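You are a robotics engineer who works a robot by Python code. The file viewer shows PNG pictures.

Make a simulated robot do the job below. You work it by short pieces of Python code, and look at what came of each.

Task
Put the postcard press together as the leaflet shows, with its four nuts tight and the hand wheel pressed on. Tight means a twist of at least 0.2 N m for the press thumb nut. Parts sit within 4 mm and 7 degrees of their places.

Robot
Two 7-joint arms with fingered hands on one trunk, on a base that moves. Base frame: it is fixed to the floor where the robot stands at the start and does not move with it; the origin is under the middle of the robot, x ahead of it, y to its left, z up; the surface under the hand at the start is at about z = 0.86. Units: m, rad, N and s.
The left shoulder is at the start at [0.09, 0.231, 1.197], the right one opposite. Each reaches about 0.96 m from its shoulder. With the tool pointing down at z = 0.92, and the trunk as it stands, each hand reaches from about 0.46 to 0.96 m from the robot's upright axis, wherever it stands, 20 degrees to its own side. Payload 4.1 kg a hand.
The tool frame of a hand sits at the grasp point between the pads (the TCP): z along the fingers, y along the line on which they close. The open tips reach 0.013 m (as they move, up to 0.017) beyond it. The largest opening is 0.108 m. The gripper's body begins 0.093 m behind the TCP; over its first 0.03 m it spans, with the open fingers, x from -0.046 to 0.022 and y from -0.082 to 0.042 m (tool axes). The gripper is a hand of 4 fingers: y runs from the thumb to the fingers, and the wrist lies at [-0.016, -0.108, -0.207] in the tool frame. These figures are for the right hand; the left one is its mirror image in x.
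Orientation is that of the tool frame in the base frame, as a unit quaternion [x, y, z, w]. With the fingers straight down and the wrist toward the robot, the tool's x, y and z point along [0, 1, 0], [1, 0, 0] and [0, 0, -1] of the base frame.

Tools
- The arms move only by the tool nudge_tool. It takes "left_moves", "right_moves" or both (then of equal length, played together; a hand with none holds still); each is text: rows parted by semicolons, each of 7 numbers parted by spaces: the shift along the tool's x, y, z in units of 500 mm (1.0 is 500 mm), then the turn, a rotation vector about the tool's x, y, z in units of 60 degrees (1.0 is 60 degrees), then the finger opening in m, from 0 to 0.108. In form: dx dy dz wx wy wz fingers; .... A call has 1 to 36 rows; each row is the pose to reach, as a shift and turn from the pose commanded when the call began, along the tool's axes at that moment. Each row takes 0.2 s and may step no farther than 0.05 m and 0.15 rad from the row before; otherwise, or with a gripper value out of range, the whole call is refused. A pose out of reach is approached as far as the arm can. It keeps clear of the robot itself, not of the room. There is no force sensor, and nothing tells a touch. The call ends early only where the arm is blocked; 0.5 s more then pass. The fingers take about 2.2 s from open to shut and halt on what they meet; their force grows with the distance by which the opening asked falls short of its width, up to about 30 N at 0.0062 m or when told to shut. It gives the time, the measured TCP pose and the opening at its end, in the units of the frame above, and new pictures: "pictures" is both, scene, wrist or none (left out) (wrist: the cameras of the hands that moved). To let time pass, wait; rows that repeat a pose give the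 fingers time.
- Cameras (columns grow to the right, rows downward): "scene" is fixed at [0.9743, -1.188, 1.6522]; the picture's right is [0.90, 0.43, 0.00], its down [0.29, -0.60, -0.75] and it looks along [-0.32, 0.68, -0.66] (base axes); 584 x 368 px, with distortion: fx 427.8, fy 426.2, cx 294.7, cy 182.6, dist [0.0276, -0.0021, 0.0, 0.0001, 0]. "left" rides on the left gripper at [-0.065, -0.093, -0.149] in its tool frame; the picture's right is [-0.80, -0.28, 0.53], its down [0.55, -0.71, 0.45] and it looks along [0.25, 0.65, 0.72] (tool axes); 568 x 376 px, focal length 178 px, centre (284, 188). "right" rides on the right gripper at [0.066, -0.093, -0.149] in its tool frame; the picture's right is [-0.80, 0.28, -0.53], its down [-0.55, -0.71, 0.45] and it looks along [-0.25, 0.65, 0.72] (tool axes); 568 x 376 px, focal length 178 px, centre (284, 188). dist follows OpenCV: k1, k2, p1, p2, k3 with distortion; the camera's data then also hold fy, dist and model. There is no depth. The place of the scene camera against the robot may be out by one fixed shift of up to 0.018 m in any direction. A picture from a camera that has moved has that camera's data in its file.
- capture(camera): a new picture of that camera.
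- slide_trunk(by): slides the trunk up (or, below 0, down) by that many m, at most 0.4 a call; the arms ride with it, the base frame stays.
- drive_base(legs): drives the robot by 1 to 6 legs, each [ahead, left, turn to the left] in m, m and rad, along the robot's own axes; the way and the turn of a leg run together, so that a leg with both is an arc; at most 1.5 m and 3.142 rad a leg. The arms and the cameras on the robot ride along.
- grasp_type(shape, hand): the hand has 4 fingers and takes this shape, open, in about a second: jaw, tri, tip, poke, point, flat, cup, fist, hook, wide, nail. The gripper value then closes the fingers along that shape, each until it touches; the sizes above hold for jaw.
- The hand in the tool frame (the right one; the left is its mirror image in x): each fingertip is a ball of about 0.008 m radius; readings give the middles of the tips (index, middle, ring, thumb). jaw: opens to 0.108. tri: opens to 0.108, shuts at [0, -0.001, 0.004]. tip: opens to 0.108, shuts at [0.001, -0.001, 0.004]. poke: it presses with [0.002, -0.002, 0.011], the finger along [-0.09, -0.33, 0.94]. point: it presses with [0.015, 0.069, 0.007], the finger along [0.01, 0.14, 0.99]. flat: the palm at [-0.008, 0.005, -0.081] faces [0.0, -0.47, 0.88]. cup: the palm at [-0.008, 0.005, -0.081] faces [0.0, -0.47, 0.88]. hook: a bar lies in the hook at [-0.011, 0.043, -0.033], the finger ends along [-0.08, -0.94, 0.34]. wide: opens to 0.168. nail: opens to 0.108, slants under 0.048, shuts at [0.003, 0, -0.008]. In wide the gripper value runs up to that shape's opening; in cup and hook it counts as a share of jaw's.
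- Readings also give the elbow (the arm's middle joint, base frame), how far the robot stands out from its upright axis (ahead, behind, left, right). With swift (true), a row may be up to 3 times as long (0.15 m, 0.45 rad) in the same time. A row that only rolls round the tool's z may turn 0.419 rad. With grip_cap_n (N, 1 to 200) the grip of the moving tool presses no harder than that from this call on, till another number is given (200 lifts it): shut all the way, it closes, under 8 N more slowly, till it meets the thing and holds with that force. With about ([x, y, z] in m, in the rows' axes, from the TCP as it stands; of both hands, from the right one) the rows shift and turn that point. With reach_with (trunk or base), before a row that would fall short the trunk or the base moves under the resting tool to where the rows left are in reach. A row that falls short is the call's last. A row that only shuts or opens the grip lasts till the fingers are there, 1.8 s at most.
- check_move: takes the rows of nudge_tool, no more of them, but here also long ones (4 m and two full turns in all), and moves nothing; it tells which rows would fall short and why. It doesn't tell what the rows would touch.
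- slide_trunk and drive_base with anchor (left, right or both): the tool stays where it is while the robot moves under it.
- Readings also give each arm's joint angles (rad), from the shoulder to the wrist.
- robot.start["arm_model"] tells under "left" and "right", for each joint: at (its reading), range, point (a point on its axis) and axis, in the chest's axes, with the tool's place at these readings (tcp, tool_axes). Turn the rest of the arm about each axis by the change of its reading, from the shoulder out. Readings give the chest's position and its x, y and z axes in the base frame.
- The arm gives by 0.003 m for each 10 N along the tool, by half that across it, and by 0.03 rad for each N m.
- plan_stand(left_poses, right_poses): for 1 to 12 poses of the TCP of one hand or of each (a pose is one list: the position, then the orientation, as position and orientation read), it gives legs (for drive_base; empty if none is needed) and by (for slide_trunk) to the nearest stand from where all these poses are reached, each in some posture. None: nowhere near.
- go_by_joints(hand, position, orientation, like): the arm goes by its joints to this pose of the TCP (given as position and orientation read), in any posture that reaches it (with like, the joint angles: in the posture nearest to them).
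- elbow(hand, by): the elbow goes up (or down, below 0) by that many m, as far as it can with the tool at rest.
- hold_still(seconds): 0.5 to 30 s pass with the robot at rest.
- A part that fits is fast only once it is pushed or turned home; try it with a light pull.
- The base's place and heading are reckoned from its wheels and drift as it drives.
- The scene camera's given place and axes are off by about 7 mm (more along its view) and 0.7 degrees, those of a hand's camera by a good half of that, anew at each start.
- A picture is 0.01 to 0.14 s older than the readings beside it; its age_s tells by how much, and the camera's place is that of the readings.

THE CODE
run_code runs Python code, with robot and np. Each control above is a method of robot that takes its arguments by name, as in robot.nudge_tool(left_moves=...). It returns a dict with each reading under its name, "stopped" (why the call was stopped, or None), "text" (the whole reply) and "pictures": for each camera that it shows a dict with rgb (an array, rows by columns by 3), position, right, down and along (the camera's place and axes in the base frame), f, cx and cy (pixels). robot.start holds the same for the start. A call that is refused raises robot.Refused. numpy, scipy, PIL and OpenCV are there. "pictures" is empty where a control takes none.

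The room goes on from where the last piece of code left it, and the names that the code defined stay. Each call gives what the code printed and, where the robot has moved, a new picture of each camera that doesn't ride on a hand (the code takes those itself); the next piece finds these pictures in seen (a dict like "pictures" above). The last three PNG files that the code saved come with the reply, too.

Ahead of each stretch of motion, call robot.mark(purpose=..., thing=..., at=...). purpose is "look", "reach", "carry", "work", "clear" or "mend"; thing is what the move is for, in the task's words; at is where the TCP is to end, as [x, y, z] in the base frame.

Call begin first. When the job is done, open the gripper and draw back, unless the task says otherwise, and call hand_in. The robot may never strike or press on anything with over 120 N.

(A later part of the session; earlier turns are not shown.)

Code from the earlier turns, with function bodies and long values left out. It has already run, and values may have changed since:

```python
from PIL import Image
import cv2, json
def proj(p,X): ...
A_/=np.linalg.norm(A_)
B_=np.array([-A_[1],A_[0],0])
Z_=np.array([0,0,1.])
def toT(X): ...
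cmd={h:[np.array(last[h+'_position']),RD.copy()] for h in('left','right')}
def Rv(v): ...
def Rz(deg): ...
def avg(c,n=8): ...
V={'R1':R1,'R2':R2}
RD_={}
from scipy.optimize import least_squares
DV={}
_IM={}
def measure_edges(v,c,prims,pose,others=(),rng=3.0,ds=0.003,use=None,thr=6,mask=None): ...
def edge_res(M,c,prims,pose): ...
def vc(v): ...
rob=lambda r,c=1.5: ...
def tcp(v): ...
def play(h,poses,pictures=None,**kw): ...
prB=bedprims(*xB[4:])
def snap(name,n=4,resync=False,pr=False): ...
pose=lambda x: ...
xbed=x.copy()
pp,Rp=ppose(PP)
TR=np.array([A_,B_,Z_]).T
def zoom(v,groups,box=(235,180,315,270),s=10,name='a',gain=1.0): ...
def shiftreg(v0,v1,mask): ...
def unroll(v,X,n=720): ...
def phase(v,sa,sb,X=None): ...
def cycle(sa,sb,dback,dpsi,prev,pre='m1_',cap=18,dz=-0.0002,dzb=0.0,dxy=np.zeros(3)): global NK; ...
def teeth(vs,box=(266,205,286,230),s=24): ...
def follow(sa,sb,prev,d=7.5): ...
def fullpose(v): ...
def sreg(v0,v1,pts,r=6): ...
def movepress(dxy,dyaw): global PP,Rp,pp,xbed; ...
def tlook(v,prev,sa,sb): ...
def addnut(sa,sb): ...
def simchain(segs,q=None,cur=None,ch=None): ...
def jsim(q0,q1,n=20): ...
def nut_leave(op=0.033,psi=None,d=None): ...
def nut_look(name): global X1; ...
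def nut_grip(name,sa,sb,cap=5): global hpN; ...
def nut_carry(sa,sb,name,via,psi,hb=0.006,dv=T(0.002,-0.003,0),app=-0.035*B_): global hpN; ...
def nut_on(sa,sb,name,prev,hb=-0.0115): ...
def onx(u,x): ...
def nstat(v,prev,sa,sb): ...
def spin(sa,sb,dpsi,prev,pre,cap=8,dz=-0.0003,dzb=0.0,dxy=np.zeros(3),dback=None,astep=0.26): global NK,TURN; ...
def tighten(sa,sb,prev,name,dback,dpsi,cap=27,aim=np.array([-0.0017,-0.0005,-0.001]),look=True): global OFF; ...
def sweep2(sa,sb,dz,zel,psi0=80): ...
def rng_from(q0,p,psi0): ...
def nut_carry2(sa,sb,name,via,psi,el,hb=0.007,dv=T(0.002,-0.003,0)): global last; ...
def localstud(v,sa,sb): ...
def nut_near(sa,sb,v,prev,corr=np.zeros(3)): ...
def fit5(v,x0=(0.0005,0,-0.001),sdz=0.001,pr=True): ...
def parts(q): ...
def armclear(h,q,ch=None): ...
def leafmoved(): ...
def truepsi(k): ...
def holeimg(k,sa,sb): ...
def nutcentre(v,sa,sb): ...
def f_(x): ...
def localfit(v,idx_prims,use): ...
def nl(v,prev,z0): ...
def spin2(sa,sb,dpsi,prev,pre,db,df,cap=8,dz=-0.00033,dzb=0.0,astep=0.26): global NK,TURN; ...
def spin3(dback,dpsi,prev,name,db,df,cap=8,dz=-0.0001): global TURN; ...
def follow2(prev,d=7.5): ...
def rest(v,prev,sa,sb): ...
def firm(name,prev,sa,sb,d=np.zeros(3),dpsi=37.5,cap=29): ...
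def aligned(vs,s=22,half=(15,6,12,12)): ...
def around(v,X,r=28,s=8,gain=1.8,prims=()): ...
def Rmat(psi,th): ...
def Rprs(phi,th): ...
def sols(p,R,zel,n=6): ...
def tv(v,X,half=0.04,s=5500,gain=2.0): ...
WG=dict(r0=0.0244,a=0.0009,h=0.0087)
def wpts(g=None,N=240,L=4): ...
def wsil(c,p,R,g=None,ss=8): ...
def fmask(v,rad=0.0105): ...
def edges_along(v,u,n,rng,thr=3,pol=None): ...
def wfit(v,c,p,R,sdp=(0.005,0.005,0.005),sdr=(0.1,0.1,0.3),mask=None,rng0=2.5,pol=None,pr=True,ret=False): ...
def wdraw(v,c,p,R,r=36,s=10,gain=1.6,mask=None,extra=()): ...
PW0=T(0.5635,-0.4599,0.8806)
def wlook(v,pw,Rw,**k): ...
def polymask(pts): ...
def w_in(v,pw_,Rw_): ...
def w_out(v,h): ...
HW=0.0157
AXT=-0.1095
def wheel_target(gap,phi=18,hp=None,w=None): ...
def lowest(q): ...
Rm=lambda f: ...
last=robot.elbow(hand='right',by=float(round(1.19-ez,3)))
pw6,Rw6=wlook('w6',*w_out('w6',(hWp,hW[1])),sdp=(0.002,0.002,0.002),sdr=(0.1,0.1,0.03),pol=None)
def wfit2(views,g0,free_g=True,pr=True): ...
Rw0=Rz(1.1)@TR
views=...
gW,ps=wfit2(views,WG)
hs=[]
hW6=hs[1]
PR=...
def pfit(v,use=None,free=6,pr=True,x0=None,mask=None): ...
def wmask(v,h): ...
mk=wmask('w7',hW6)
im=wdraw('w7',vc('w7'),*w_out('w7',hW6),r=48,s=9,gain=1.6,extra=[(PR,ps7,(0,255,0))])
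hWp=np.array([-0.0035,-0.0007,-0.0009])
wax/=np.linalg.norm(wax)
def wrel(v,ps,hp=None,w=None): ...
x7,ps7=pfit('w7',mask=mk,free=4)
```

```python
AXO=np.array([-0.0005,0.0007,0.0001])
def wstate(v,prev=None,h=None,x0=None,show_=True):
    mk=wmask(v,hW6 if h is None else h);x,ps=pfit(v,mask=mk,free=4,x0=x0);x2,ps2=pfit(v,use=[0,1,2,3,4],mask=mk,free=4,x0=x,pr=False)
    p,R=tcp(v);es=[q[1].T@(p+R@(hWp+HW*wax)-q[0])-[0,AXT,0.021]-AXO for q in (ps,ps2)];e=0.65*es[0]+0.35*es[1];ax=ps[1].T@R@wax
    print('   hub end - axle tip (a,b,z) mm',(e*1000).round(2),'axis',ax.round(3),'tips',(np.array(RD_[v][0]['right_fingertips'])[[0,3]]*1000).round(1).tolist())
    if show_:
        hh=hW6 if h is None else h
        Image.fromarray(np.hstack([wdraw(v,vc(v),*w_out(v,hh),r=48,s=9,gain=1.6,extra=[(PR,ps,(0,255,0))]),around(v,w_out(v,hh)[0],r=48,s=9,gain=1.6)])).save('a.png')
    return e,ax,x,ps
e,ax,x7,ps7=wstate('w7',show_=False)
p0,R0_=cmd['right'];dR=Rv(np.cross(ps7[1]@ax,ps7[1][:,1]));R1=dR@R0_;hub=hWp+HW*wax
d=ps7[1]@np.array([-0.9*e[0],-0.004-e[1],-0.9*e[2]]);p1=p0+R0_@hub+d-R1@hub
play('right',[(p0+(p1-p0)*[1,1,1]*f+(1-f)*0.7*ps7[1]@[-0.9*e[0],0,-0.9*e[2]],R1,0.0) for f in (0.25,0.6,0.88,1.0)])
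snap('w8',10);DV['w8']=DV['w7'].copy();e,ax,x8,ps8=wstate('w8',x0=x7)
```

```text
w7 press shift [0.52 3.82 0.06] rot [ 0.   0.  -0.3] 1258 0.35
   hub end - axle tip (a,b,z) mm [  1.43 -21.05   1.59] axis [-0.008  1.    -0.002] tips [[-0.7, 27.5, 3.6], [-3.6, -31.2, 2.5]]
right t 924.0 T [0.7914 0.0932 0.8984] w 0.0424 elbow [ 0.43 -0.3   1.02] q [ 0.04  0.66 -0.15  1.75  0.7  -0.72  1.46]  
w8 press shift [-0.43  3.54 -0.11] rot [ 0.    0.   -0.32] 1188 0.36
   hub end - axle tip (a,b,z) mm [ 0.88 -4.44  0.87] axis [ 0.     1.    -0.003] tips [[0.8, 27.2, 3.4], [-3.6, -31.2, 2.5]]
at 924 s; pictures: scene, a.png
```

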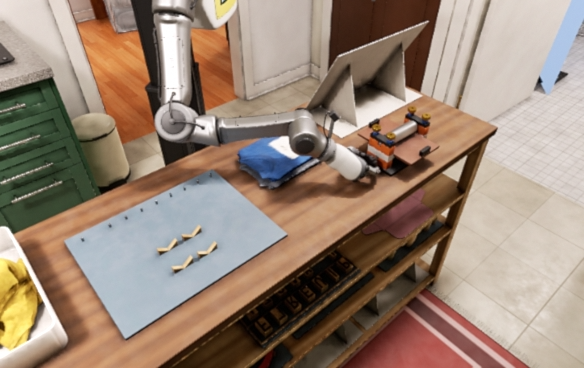

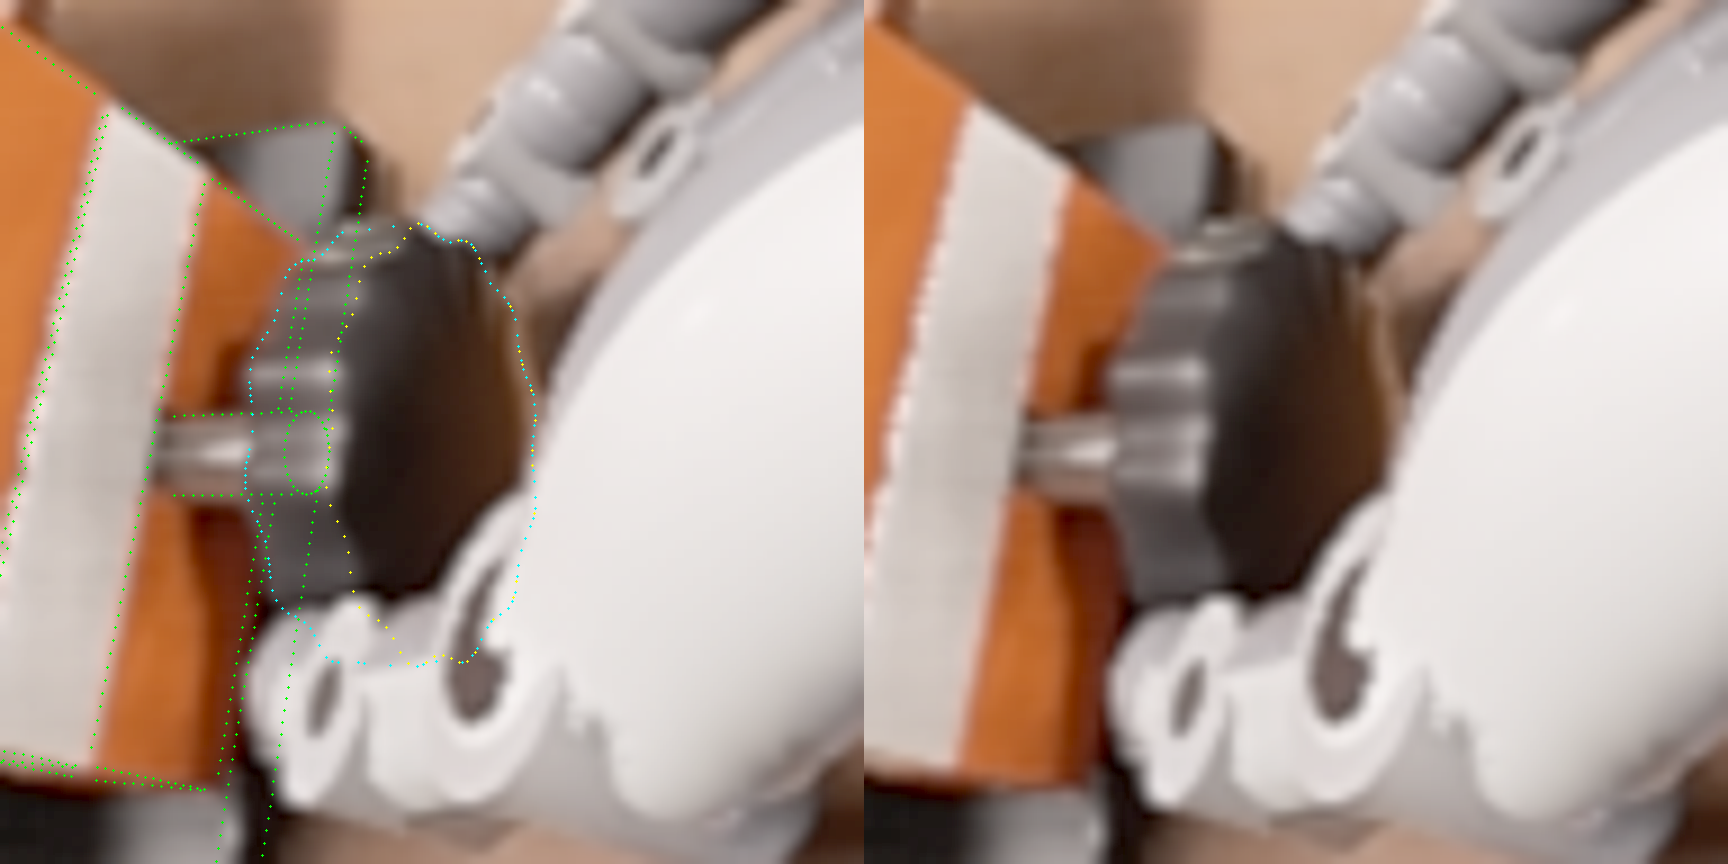

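```python
def wmove(da,db,dz,ps,fr=(0.0,0.3,0.6,0.85,1.0),**kw):
    p0,R0_=cmd['right'];lat=ps[1]@[da,0,dz];ax_=ps[1][:,1]*db
    return play('right',[(p0+lat+f*ax_,R0_,0.0) for f in fr],**kw)
def scene_shift(ref='S30',n=12):
    V['Sn']=avg('scene',n);_IM.pop('Sn',None);m=np.zeros((368,584),np.uint8);m[108:168,388:442]=1
    sh=shiftreg(ref,'Sn',m);c=vc(ref);X=pp+0.05*Z_;J=np.c_[proj(c,X+0.001*A_)-proj(c,X),proj(c,X+0.001*B_)-proj(c,X)]
    d=np.linalg.solve(J,sh);print('   press moved (a,b) mm by the scene camera',d.round(2));return d
scene_shift()
wmove(-0.0009,0.0074,-0.0009,ps8)
snap('w9',10);DV['w9']=DV['w7'].copy();e,ax,x9,ps9=wstate('w9',x0=x8);scene_shift()
m=np.zeros((376,568),np.uint8);m[212:236,268:282]=1;print('wheel px shift',shiftreg('w8','w9',m))
```

```text
press moved (a,b) mm by the scene camera [-0.01 -0.01]
right t 925.5 T [0.7897 0.1014 0.8973] w 0.0425 elbow [ 0.43 -0.29  1.02] q [ 0.05  0.65 -0.15  1.75  0.68 -0.73  1.47]  
w9 press shift [ 0.09  4.14 -0.22] rot [ 0.    0.   -0.18] 1151 0.35
   hub end - axle tip (a,b,z) mm [-0.19  2.51  0.84] axis [ 0.002  1.    -0.004] tips [[0.8, 27.2, 3.4], [-3.6, -31.2, 2.5]]
   press moved (a,b) mm by the scene camera [ 0.01 -0.08]
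wheel px shift [-0.6428  0.0113]
at 926 s; pictures: scene, a.png
```

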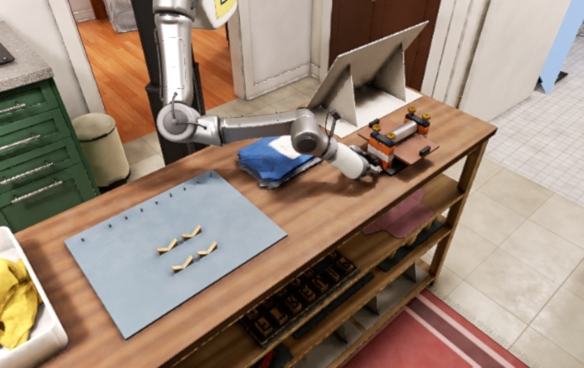

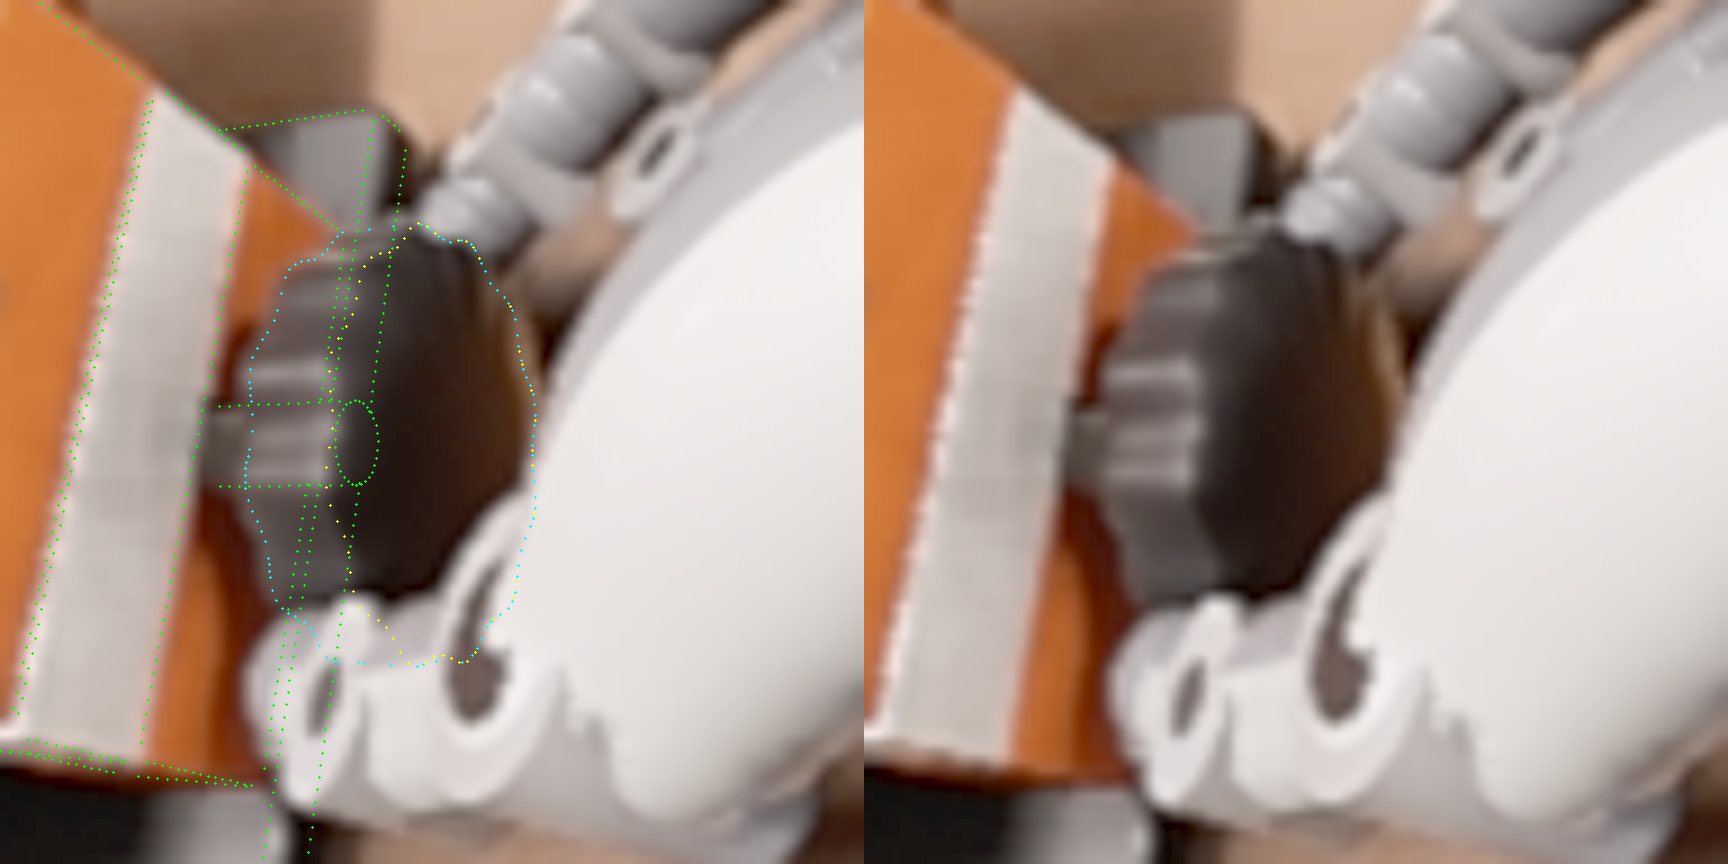

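```python
robot.mark(purpose='work',thing='hand wheel',at=wheel_target(-0.016)[0].tolist())
wmove(0.0001,0.005,-0.0007,ps9,fr=(0.1,0.4,0.75,1.0))
snap('w10',10);DV['w10']=DV['w7'].copy();e,ax,x10,ps10=wstate('w10',x0=x9);scene_shift()
print('wheel px shift',shiftreg('w8','w10',m))
```

```text
right t 926.8 T [0.7897 0.1069 0.8966] w 0.0425 elbow [ 0.44 -0.29  1.02] q [ 0.06  0.64 -0.16  1.74  0.67 -0.73  1.47]  
w10 press shift [0.69 3.94 0.23] rot [ 0.    0.   -0.26] 1137 0.36
   hub end - axle tip (a,b,z) mm [-0.1   7.89 -0.14] axis [ 0.002  1.    -0.003] tips [[0.8, 27.2, 3.4], [-3.6, -31.2, 2.5]]
   press moved (a,b) mm by the scene camera [ 0.03 -0.04]
wheel px shift [0.0501 0.0355]
at 927 s; pictures: scene, a.png
```

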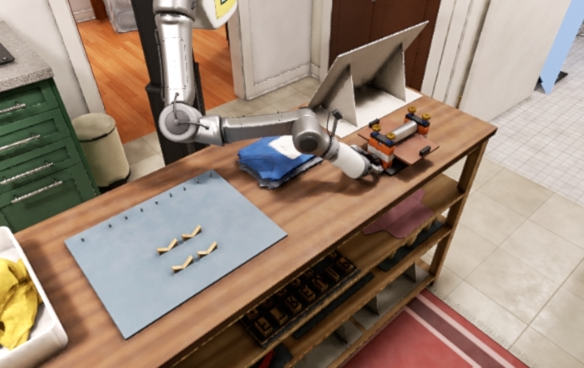

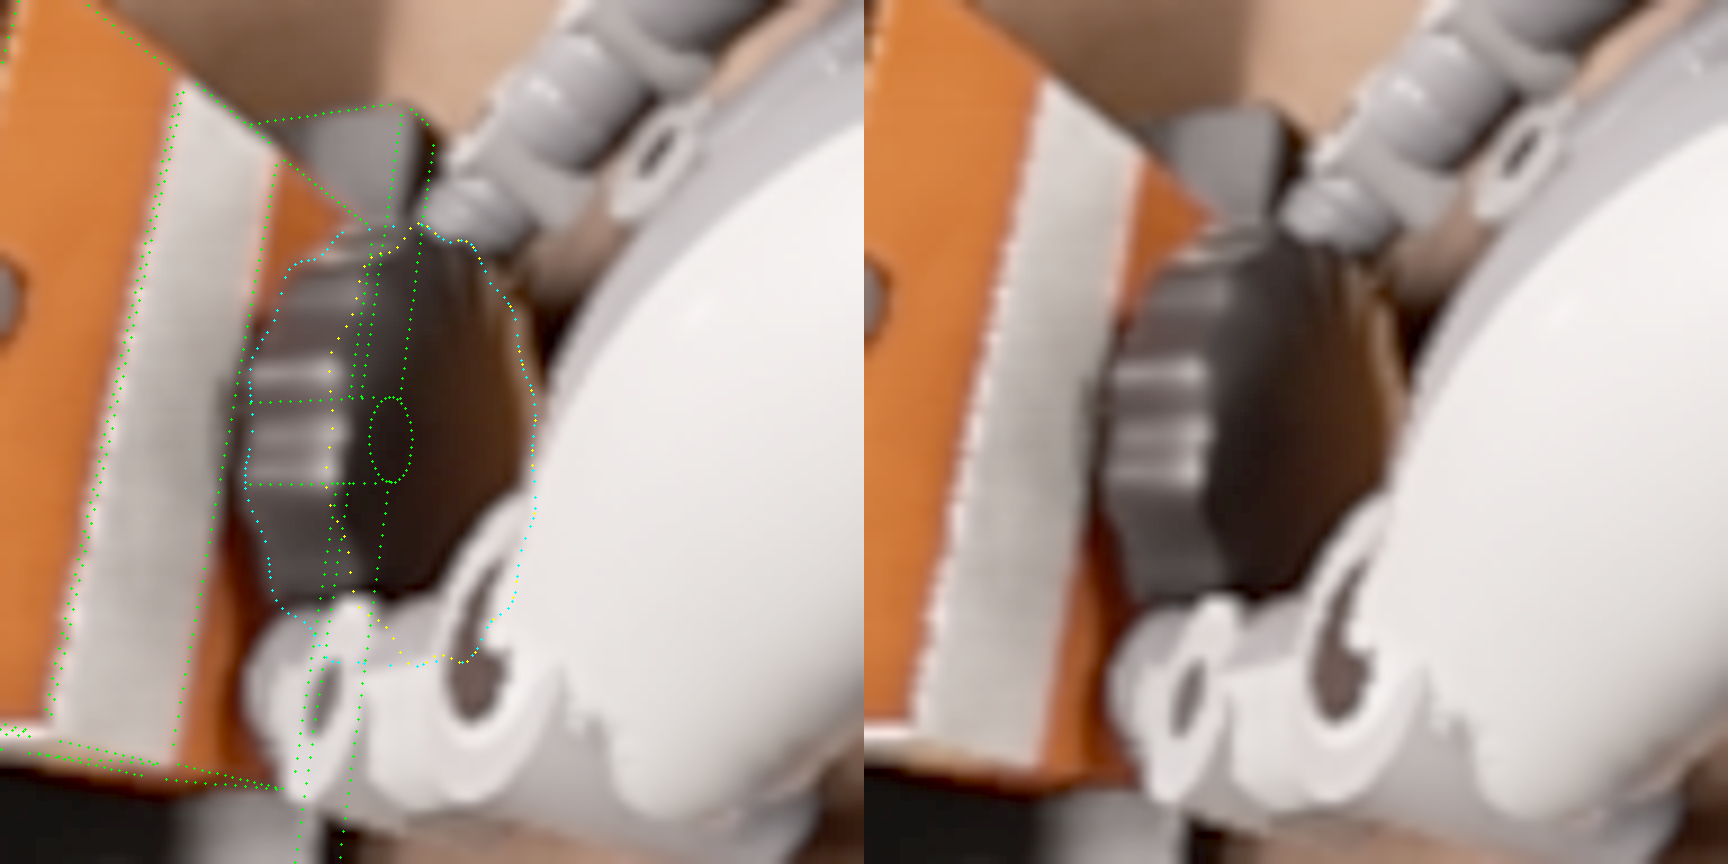

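```python
wmove(0.0,0.005,0.0,ps10,fr=(0.0,0.2,0.5,0.8,1.0),grip_cap_n=25)
snap('w11',10);DV['w11']=DV['w7'].copy();e,ax,x11,ps11=wstate('w11',x0=x10);scene_shift()
print('wheel px shift',shiftreg('w8','w11',m),last['right_width'])
```

```text
right t 928.4 T [0.789  0.1106 0.897 ] w 0.0384 elbow [ 0.44 -0.28  1.02] q [ 0.07  0.63 -0.16  1.74  0.66 -0.74  1.48]  
w11 press shift [-0.15  3.99 -0.41] rot [ 0.   0.  -0.2] 1104 0.37
   hub end - axle tip (a,b,z) mm [-0.41 12.74  0.58] axis [ 0.002  1.    -0.003] tips [[-0.2, 26.7, 3.8], [-3.6, -31.2, 2.5]]
   press moved (a,b) mm by the scene camera [-0.02  0.01]
wheel px shift [ 0.3084 -0.1226] 0.0384
at 928 s; pictures: scene, a.png
```

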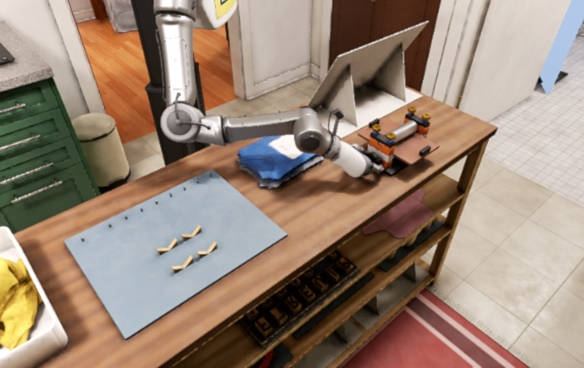

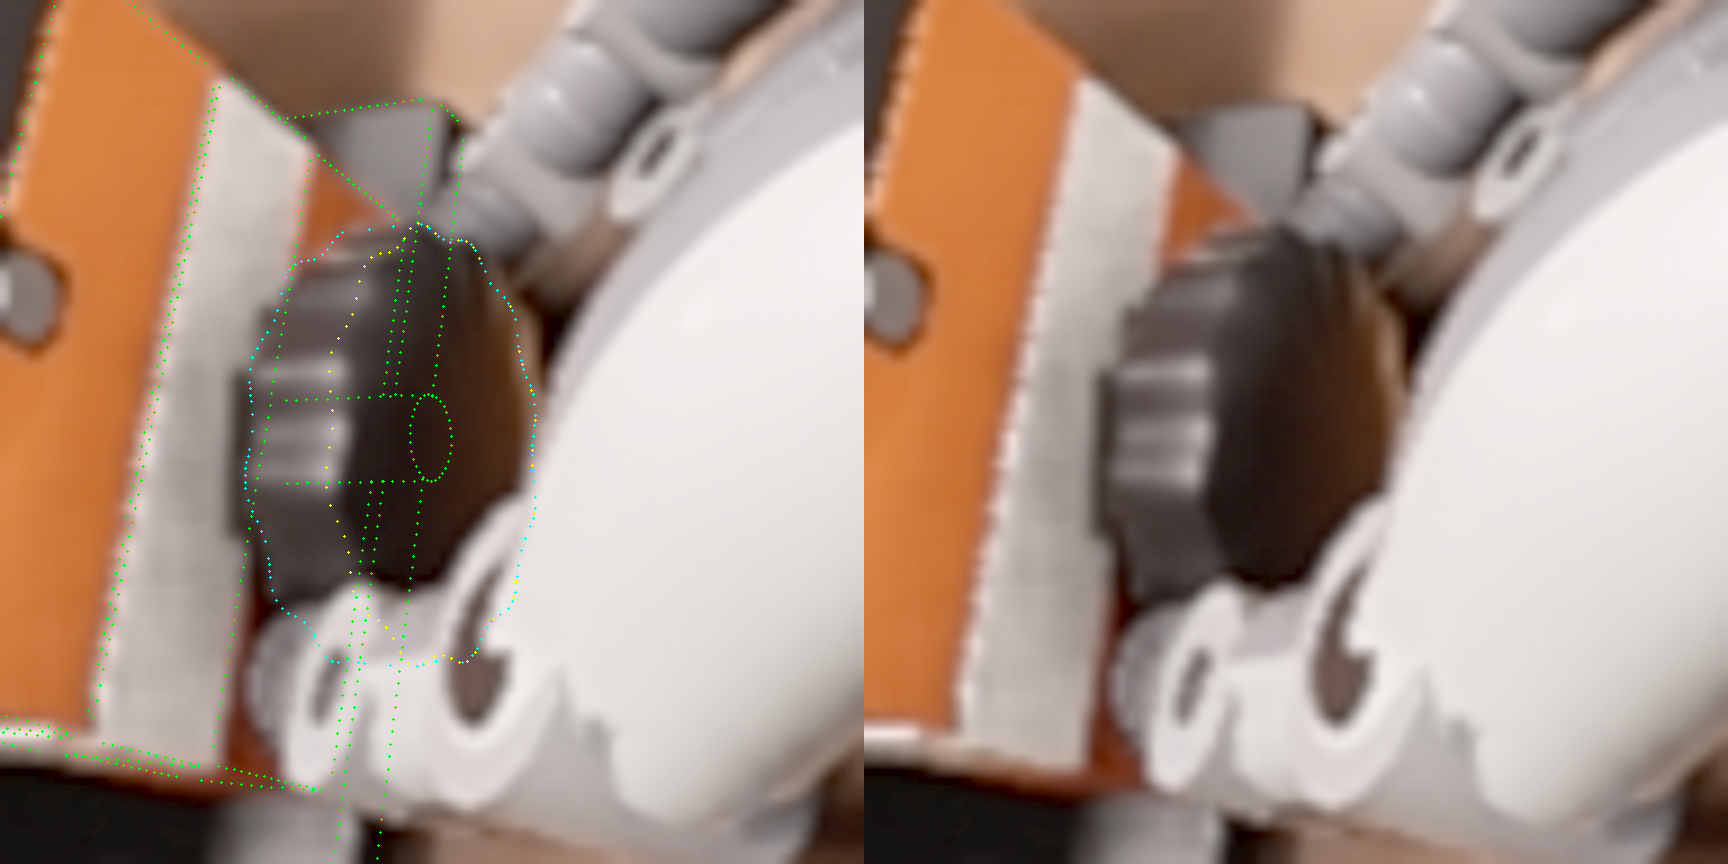

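```python
wmove(0.0002,0.004,-0.0003,ps11,fr=(0.25,0.55,0.8,1.0))
snap('w12',10);DV['w12']=DV['w7'].copy();e,ax,x12,ps12=wstate('w12',x0=x11);scene_shift()
print('wheel px shift',shiftreg('w8','w12',m),last['right_width'])
```

```text
right t 929.7 T [0.7896 0.1139 0.8969] w 0.0381 elbow [ 0.44 -0.28  1.02] q [ 0.07  0.63 -0.16  1.74  0.66 -0.74  1.48]  
w12 press shift [ 1.61  4.37 -0.98] rot [ 0.    0.   -0.16] 1092 0.33
   hub end - axle tip (a,b,z) mm [-0.32 15.01  0.6 ] axis [ 0.001  1.    -0.002] tips [[0.1, 26.7, 3.2], [-3.6, -31.2, 2.5]]
   press moved (a,b) mm by the scene camera [-0.02  0.02]
wheel px shift [ 0.0942 -0.1428] 0.0381
at 930 s; pictures: scene, a.png
```

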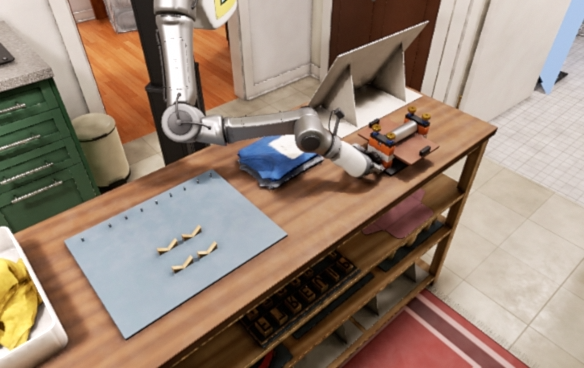

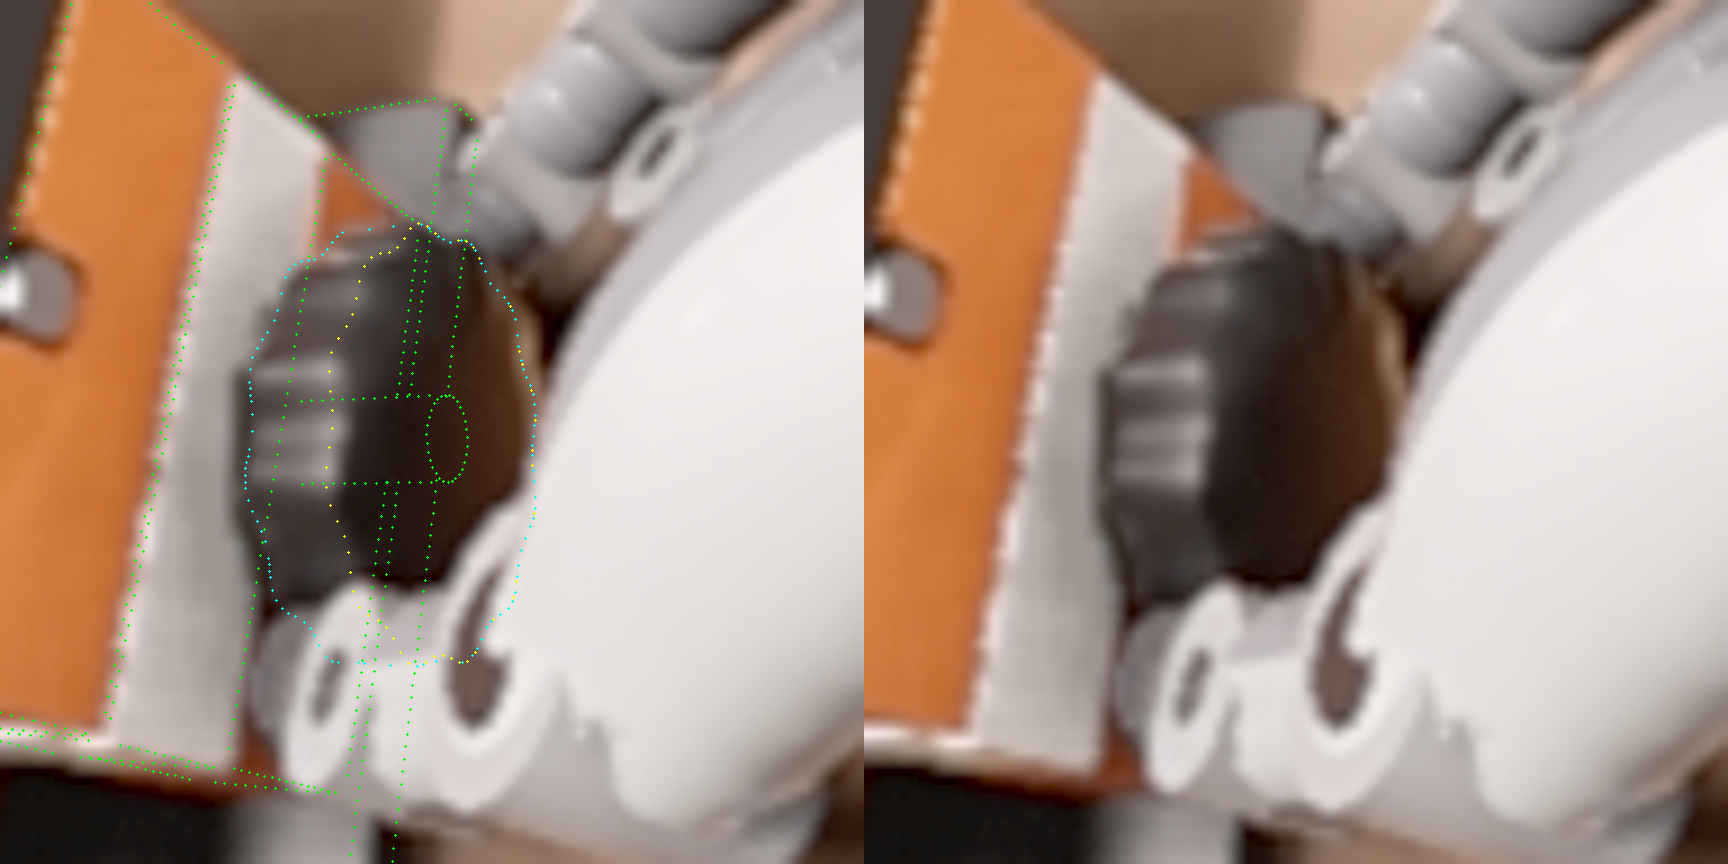

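```python
def wstep(v,prev_x,prev_ps,da,db,dz,fr=(0.25,0.55,0.8,1.0),**kw):
    wmove(da,db,dz,prev_ps,fr=fr,**kw)
    snap(v,10);DV[v]=DV['w7'].copy();e,ax,x,ps=wstate(v,x0=prev_x);scene_shift()
    print('wheel px shift',shiftreg('w8',v,m),last['right_width'],'cmd b',round(toT(cmd['right'][0])[1],4));return x,ps
x13,ps13=wstep('w13',x12,ps12,0.0002,0.003,-0.0002)
```

```text
right t 931.0 T [0.7904 0.1151 0.898 ] w 0.0387 elbow [ 0.44 -0.28  1.02] q [ 0.08  0.63 -0.16  1.73  0.66 -0.74  1.48]  
w13 press shift [-0.43  4.12 -0.96] rot [ 0.    0.   -0.16] 1091 0.36
   hub end - axle tip (a,b,z) mm [-0.01 15.45  0.39] axis [ 0.001  1.    -0.005] tips [[0.1, 26.7, 3.2], [-3.6, -31.2, 2.5]]
   press moved (a,b) mm by the scene camera [-0.04  0.12]
wheel px shift [ 0.5076 -0.0279] 0.0387 cmd b 0.1222
at 931 s; pictures: scene, a.png
```

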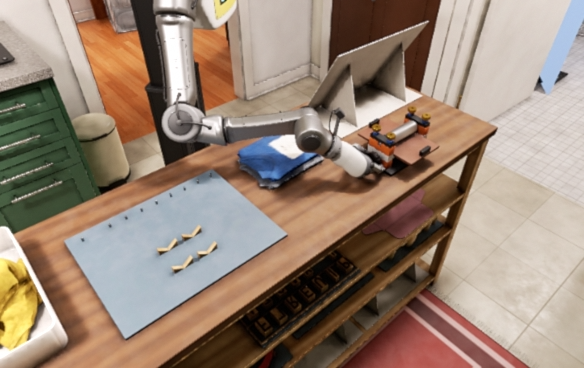

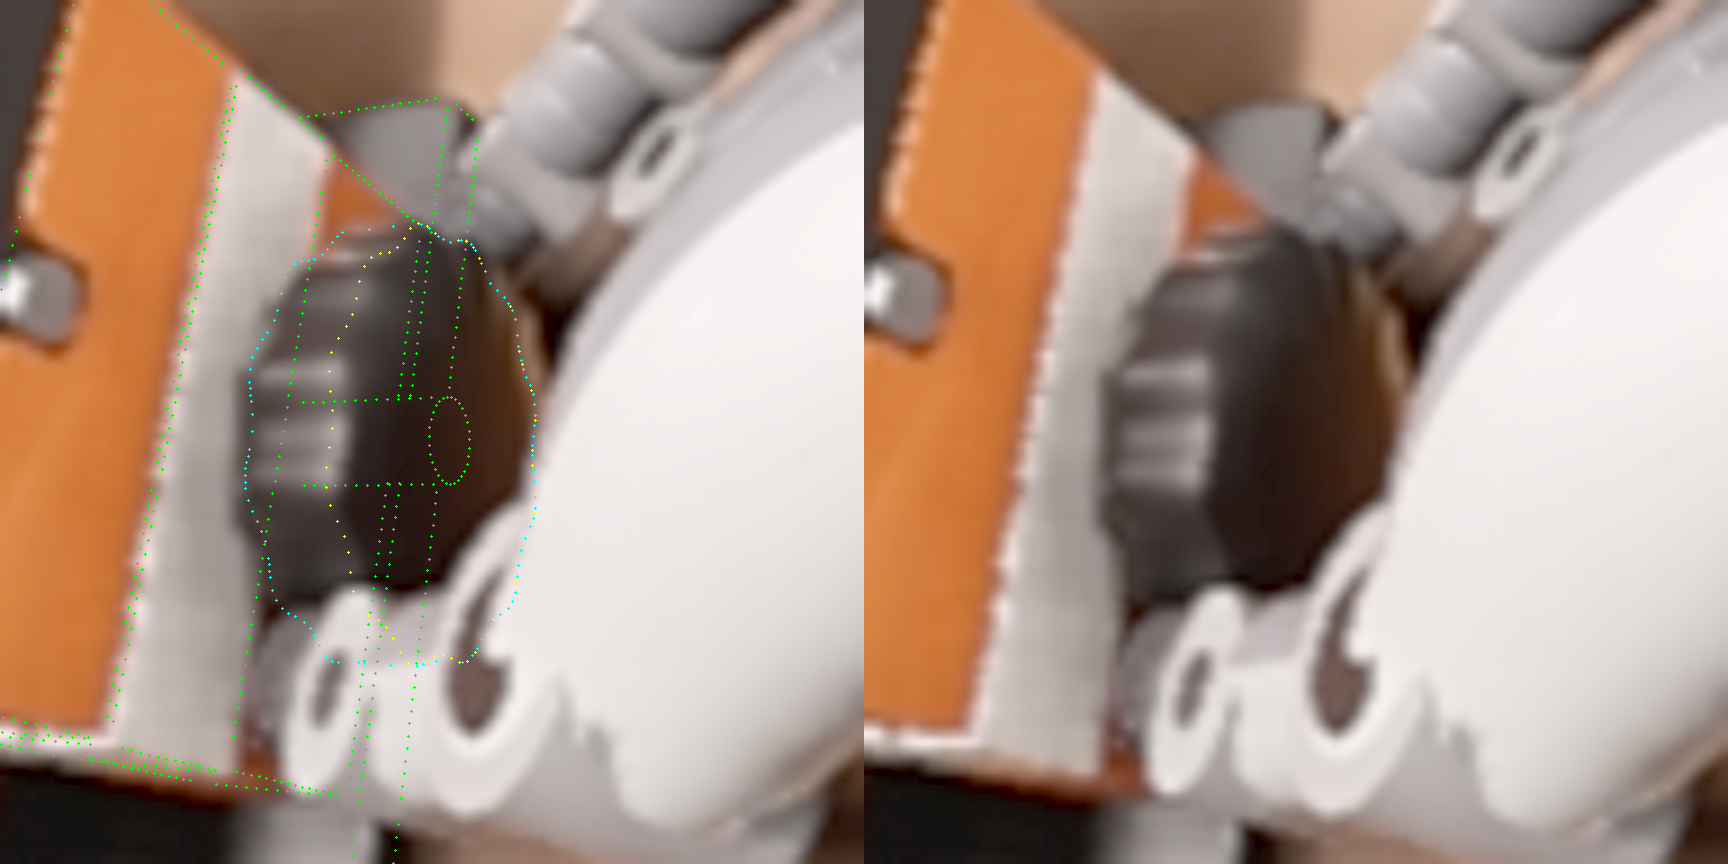

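```python
x14,ps14=wstep('w14',x13,ps13,0.0,0.0028,0.0,grip_cap_n=29)
```

```text
right t 932.3 T [0.7895 0.1143 0.8962] w 0.0388 elbow [ 0.43 -0.27  1.01] q [ 0.08  0.62 -0.16  1.73  0.65 -0.74  1.48]  
w14 press shift [0.67 3.68 0.49] rot [ 0.    0.   -0.26] 1079 0.33
   hub end - axle tip (a,b,z) mm [ 0.26 15.43 -0.55] axis [ 0.006  1.    -0.007] tips [[3.4, 25.8, 3.9], [-3.6, -31.2, 2.5]]
   press moved (a,b) mm by the scene camera [-0.14  0.23]
wheel px shift [0.0335 0.4143] 0.0388 cmd b 0.125
at 932 s; pictures: scene, a.png
```

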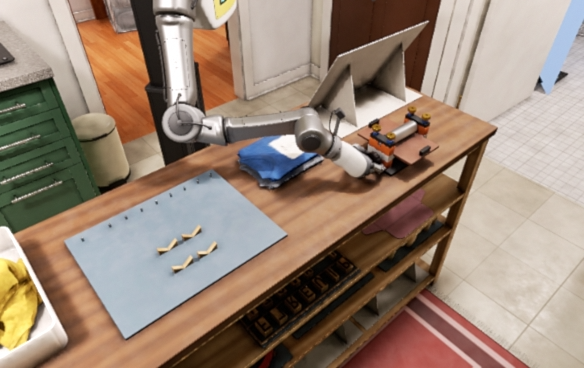

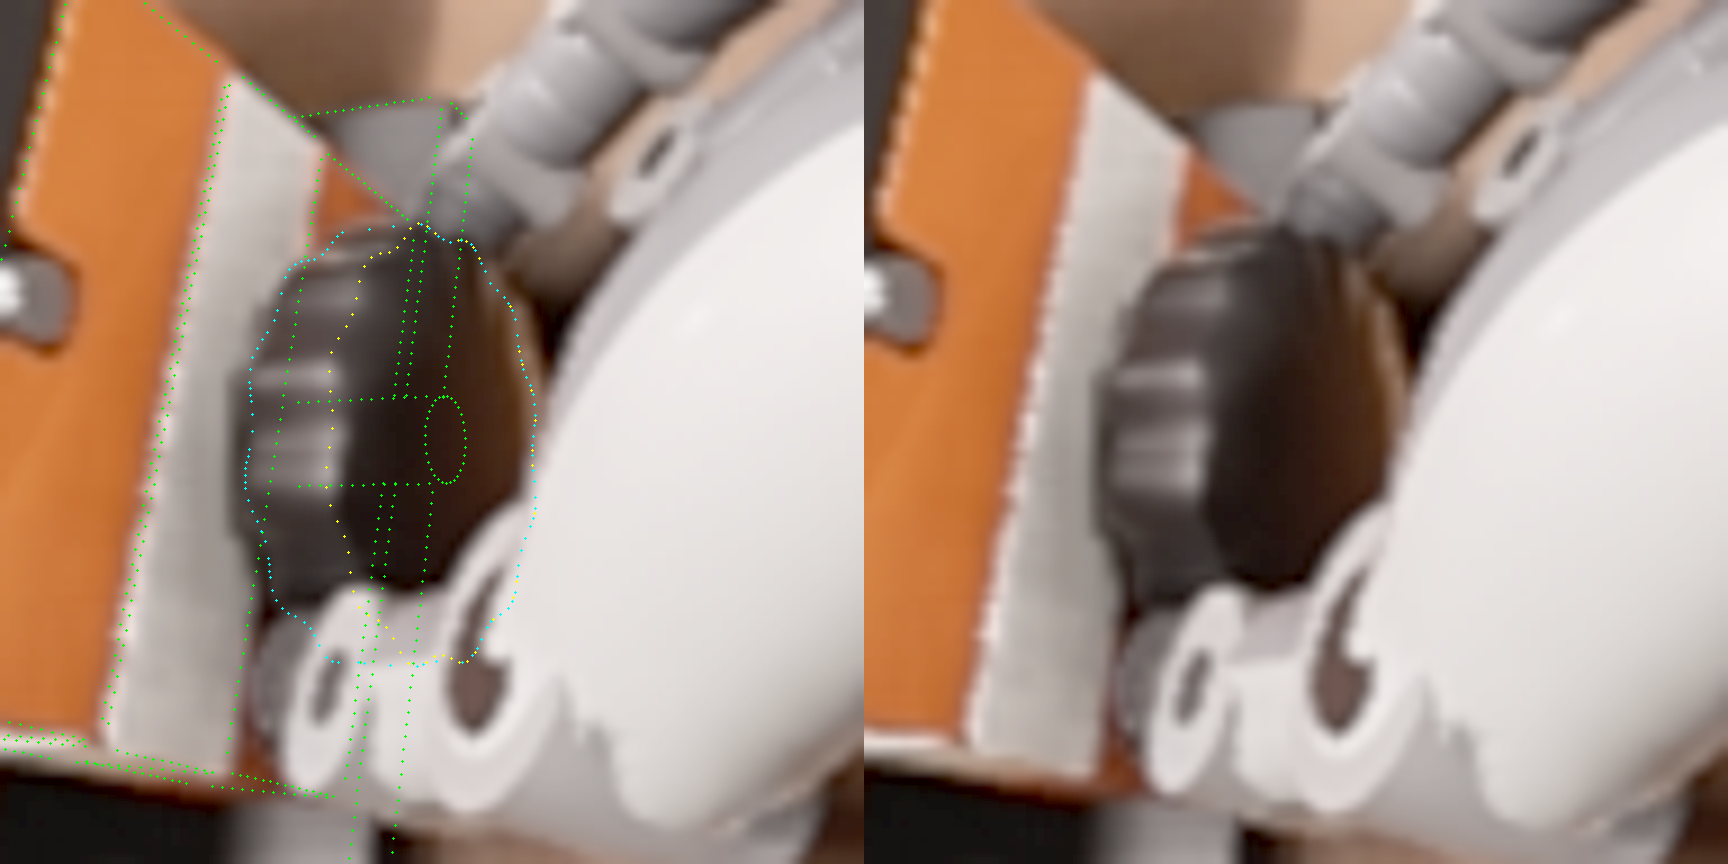

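```python
x15,ps15=wstep('w15',x14,ps14,0.0,-0.0072,0.0003,fr=(0.25,0.6,0.88,1.0))
x16,ps16=wstep('w16',x15,ps15,0.0,-0.005,0.0,fr=(0.0,0.0,0.25,0.55,0.85,1.0),grip_cap_n=5)
Image.fromarray(np.hstack([around(v,w_out(v,hW6)[0],r=48,s=6,gain=1.6) for v in ('w14','w15','w16')])).save('b.png')
```

```text
right t 933.6 T [0.7889 0.1136 0.8959] w 0.0388 elbow [ 0.43 -0.28  1.01] q [ 0.07  0.63 -0.16  1.74  0.65 -0.74  1.48]  
w15 press shift [ 0.97  3.7  -1.4 ] rot [ 0.    0.   -0.24] 1092 0.34
   hub end - axle tip (a,b,z) mm [ 0.33 14.61 -0.41] axis [ 0.005  1.    -0.005] tips [[3.4, 25.8, 3.9], [-3.6, -31.2, 2.5]]
   press moved (a,b) mm by the scene camera [-0.17  0.21]
wheel px shift [-0.6901  0.6858] 0.0388 cmd b 0.1178
right t 935.3 T [0.7902 0.1118 0.8974] w 0.0418 elbow [ 0.43 -0.28  1.01] q [ 0.07  0.63 -0.16  1.74  0.66 -0.73  1.47]  
w16 press shift [ 0.07  4.38 -0.02] rot [ 0.   -0.   -0.16] 1088 0.33
   hub end - axle tip (a,b,z) mm [-0.31 12.09  0.5 ] axis [ 0.002  1.    -0.002] tips [[0.9, 26.9, 4.8], [-3.5, -32.0, 3.4]]
   press moved (a,b) mm by the scene camera [-0.08 -0.14]
wheel px shift [-1.0448  0.1917] 0.0418 cmd b 0.1128
at 935 s; pictures: scene, a.png, b.png
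```

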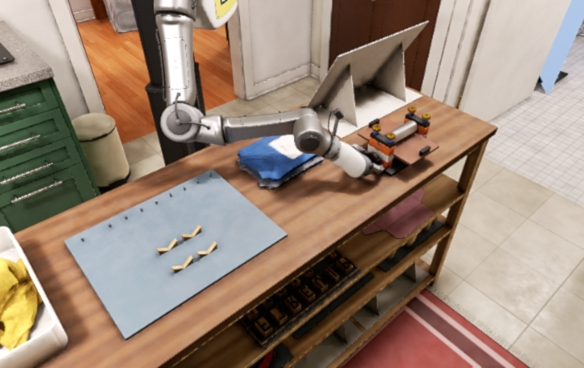

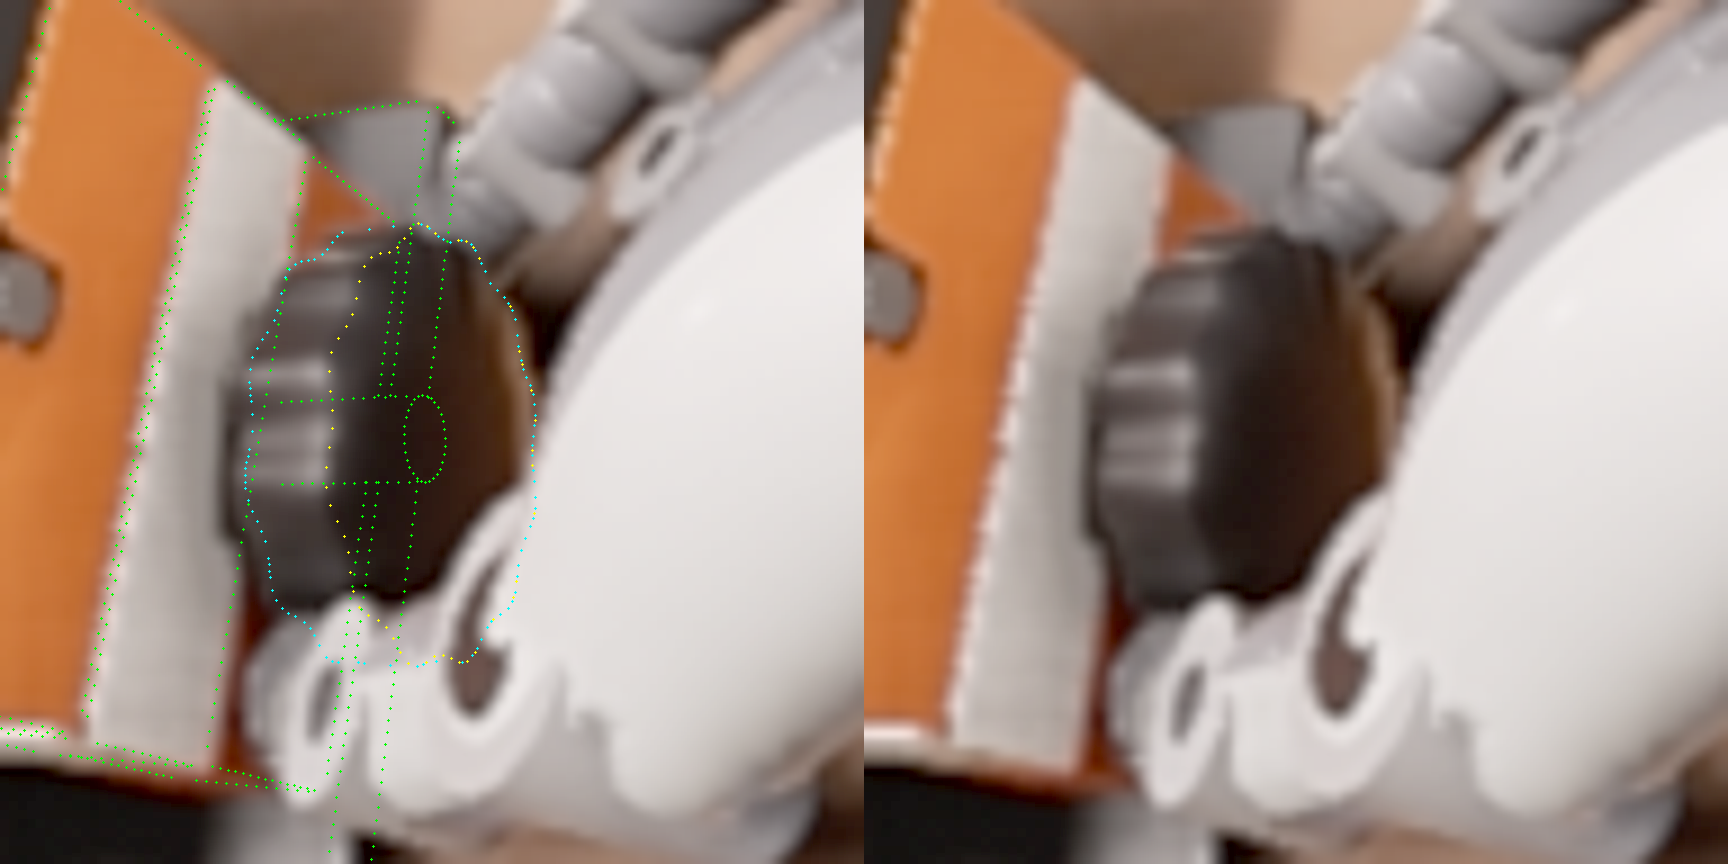

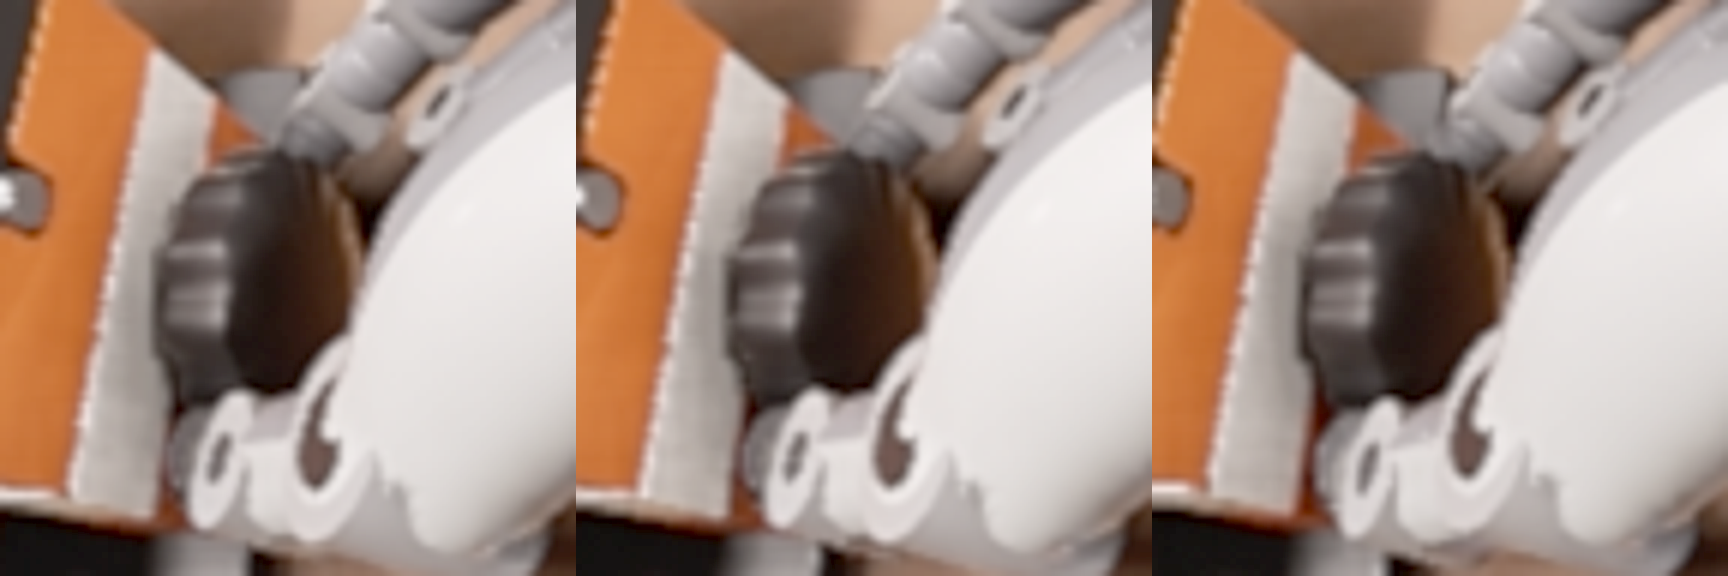

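```python
x17,ps17=wstep('w17',x16,ps16,0.0,-0.003,0.0,fr=(0.3,0.65,1.0))
def wabs(v,ps):
    """the wheel's place on the press, by its outline, with its axis held on the axle"""
    c=vc(v);Rw_=w_out(v,hW6)[1];zax=-ps[1][:,1];xax=Rw_[:,0]-zax*(Rw_[:,0]@zax);xax/=np.linalg.norm(xax);R_=np.c_[xax,np.cross(zax,xax),zax]
    p_=ps[0]+ps[1]@(np.array([0,-0.1105,0.021])+AXO*[1,0,1])
    g2,q=wfit2([(v,c,p_,R_,(0.0001,0.0001,0.004),(0.002,0.002,0.1),fmask(v),True)],WG,free_g=False,pr=False);b=(ps[1].T@(q[0][0]-ps[0]))[1];print('  ',v,'wheel face at b mm',round(b*1000,2));return b
for v,ps in (('w11',ps11),('w12',ps12),('w13',ps13),('w14',ps14),('w15',ps15),('w16',ps16),('w17',ps17)): wabs(v,ps)
```

```text
right t 936.4 T [0.7892 0.1106 0.8966] w 0.0418 elbow [ 0.43 -0.29  1.02] q [ 0.06  0.64 -0.15  1.74  0.67 -0.73  1.47]  
w17 press shift [0.97 3.88 0.34] rot [ 0.    0.   -0.15] 1101 0.36
   hub end - axle tip (a,b,z) mm [-0.67 11.33  0.66] axis [ 0.003  1.    -0.003] tips [[2.4, 28.1, 5.5], [-3.5, -32.0, 3.4]]
   press moved (a,b) mm by the scene camera [-0.08 -0.14]
wheel px shift [-1.5996 -0.2238] 0.0418 cmd b 0.1098
   w11 wheel face at b mm -110.78
   w12 wheel face at b mm -109.97
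   w13 wheel face at b mm -110.27
   w14 wheel face at b mm -110.41
   w15 wheel face at b mm -110.32
   w16 wheel face at b mm -111.3
   w17 wheel face at b mm -110.5
at 936 s; pictures: scene, a.png
```

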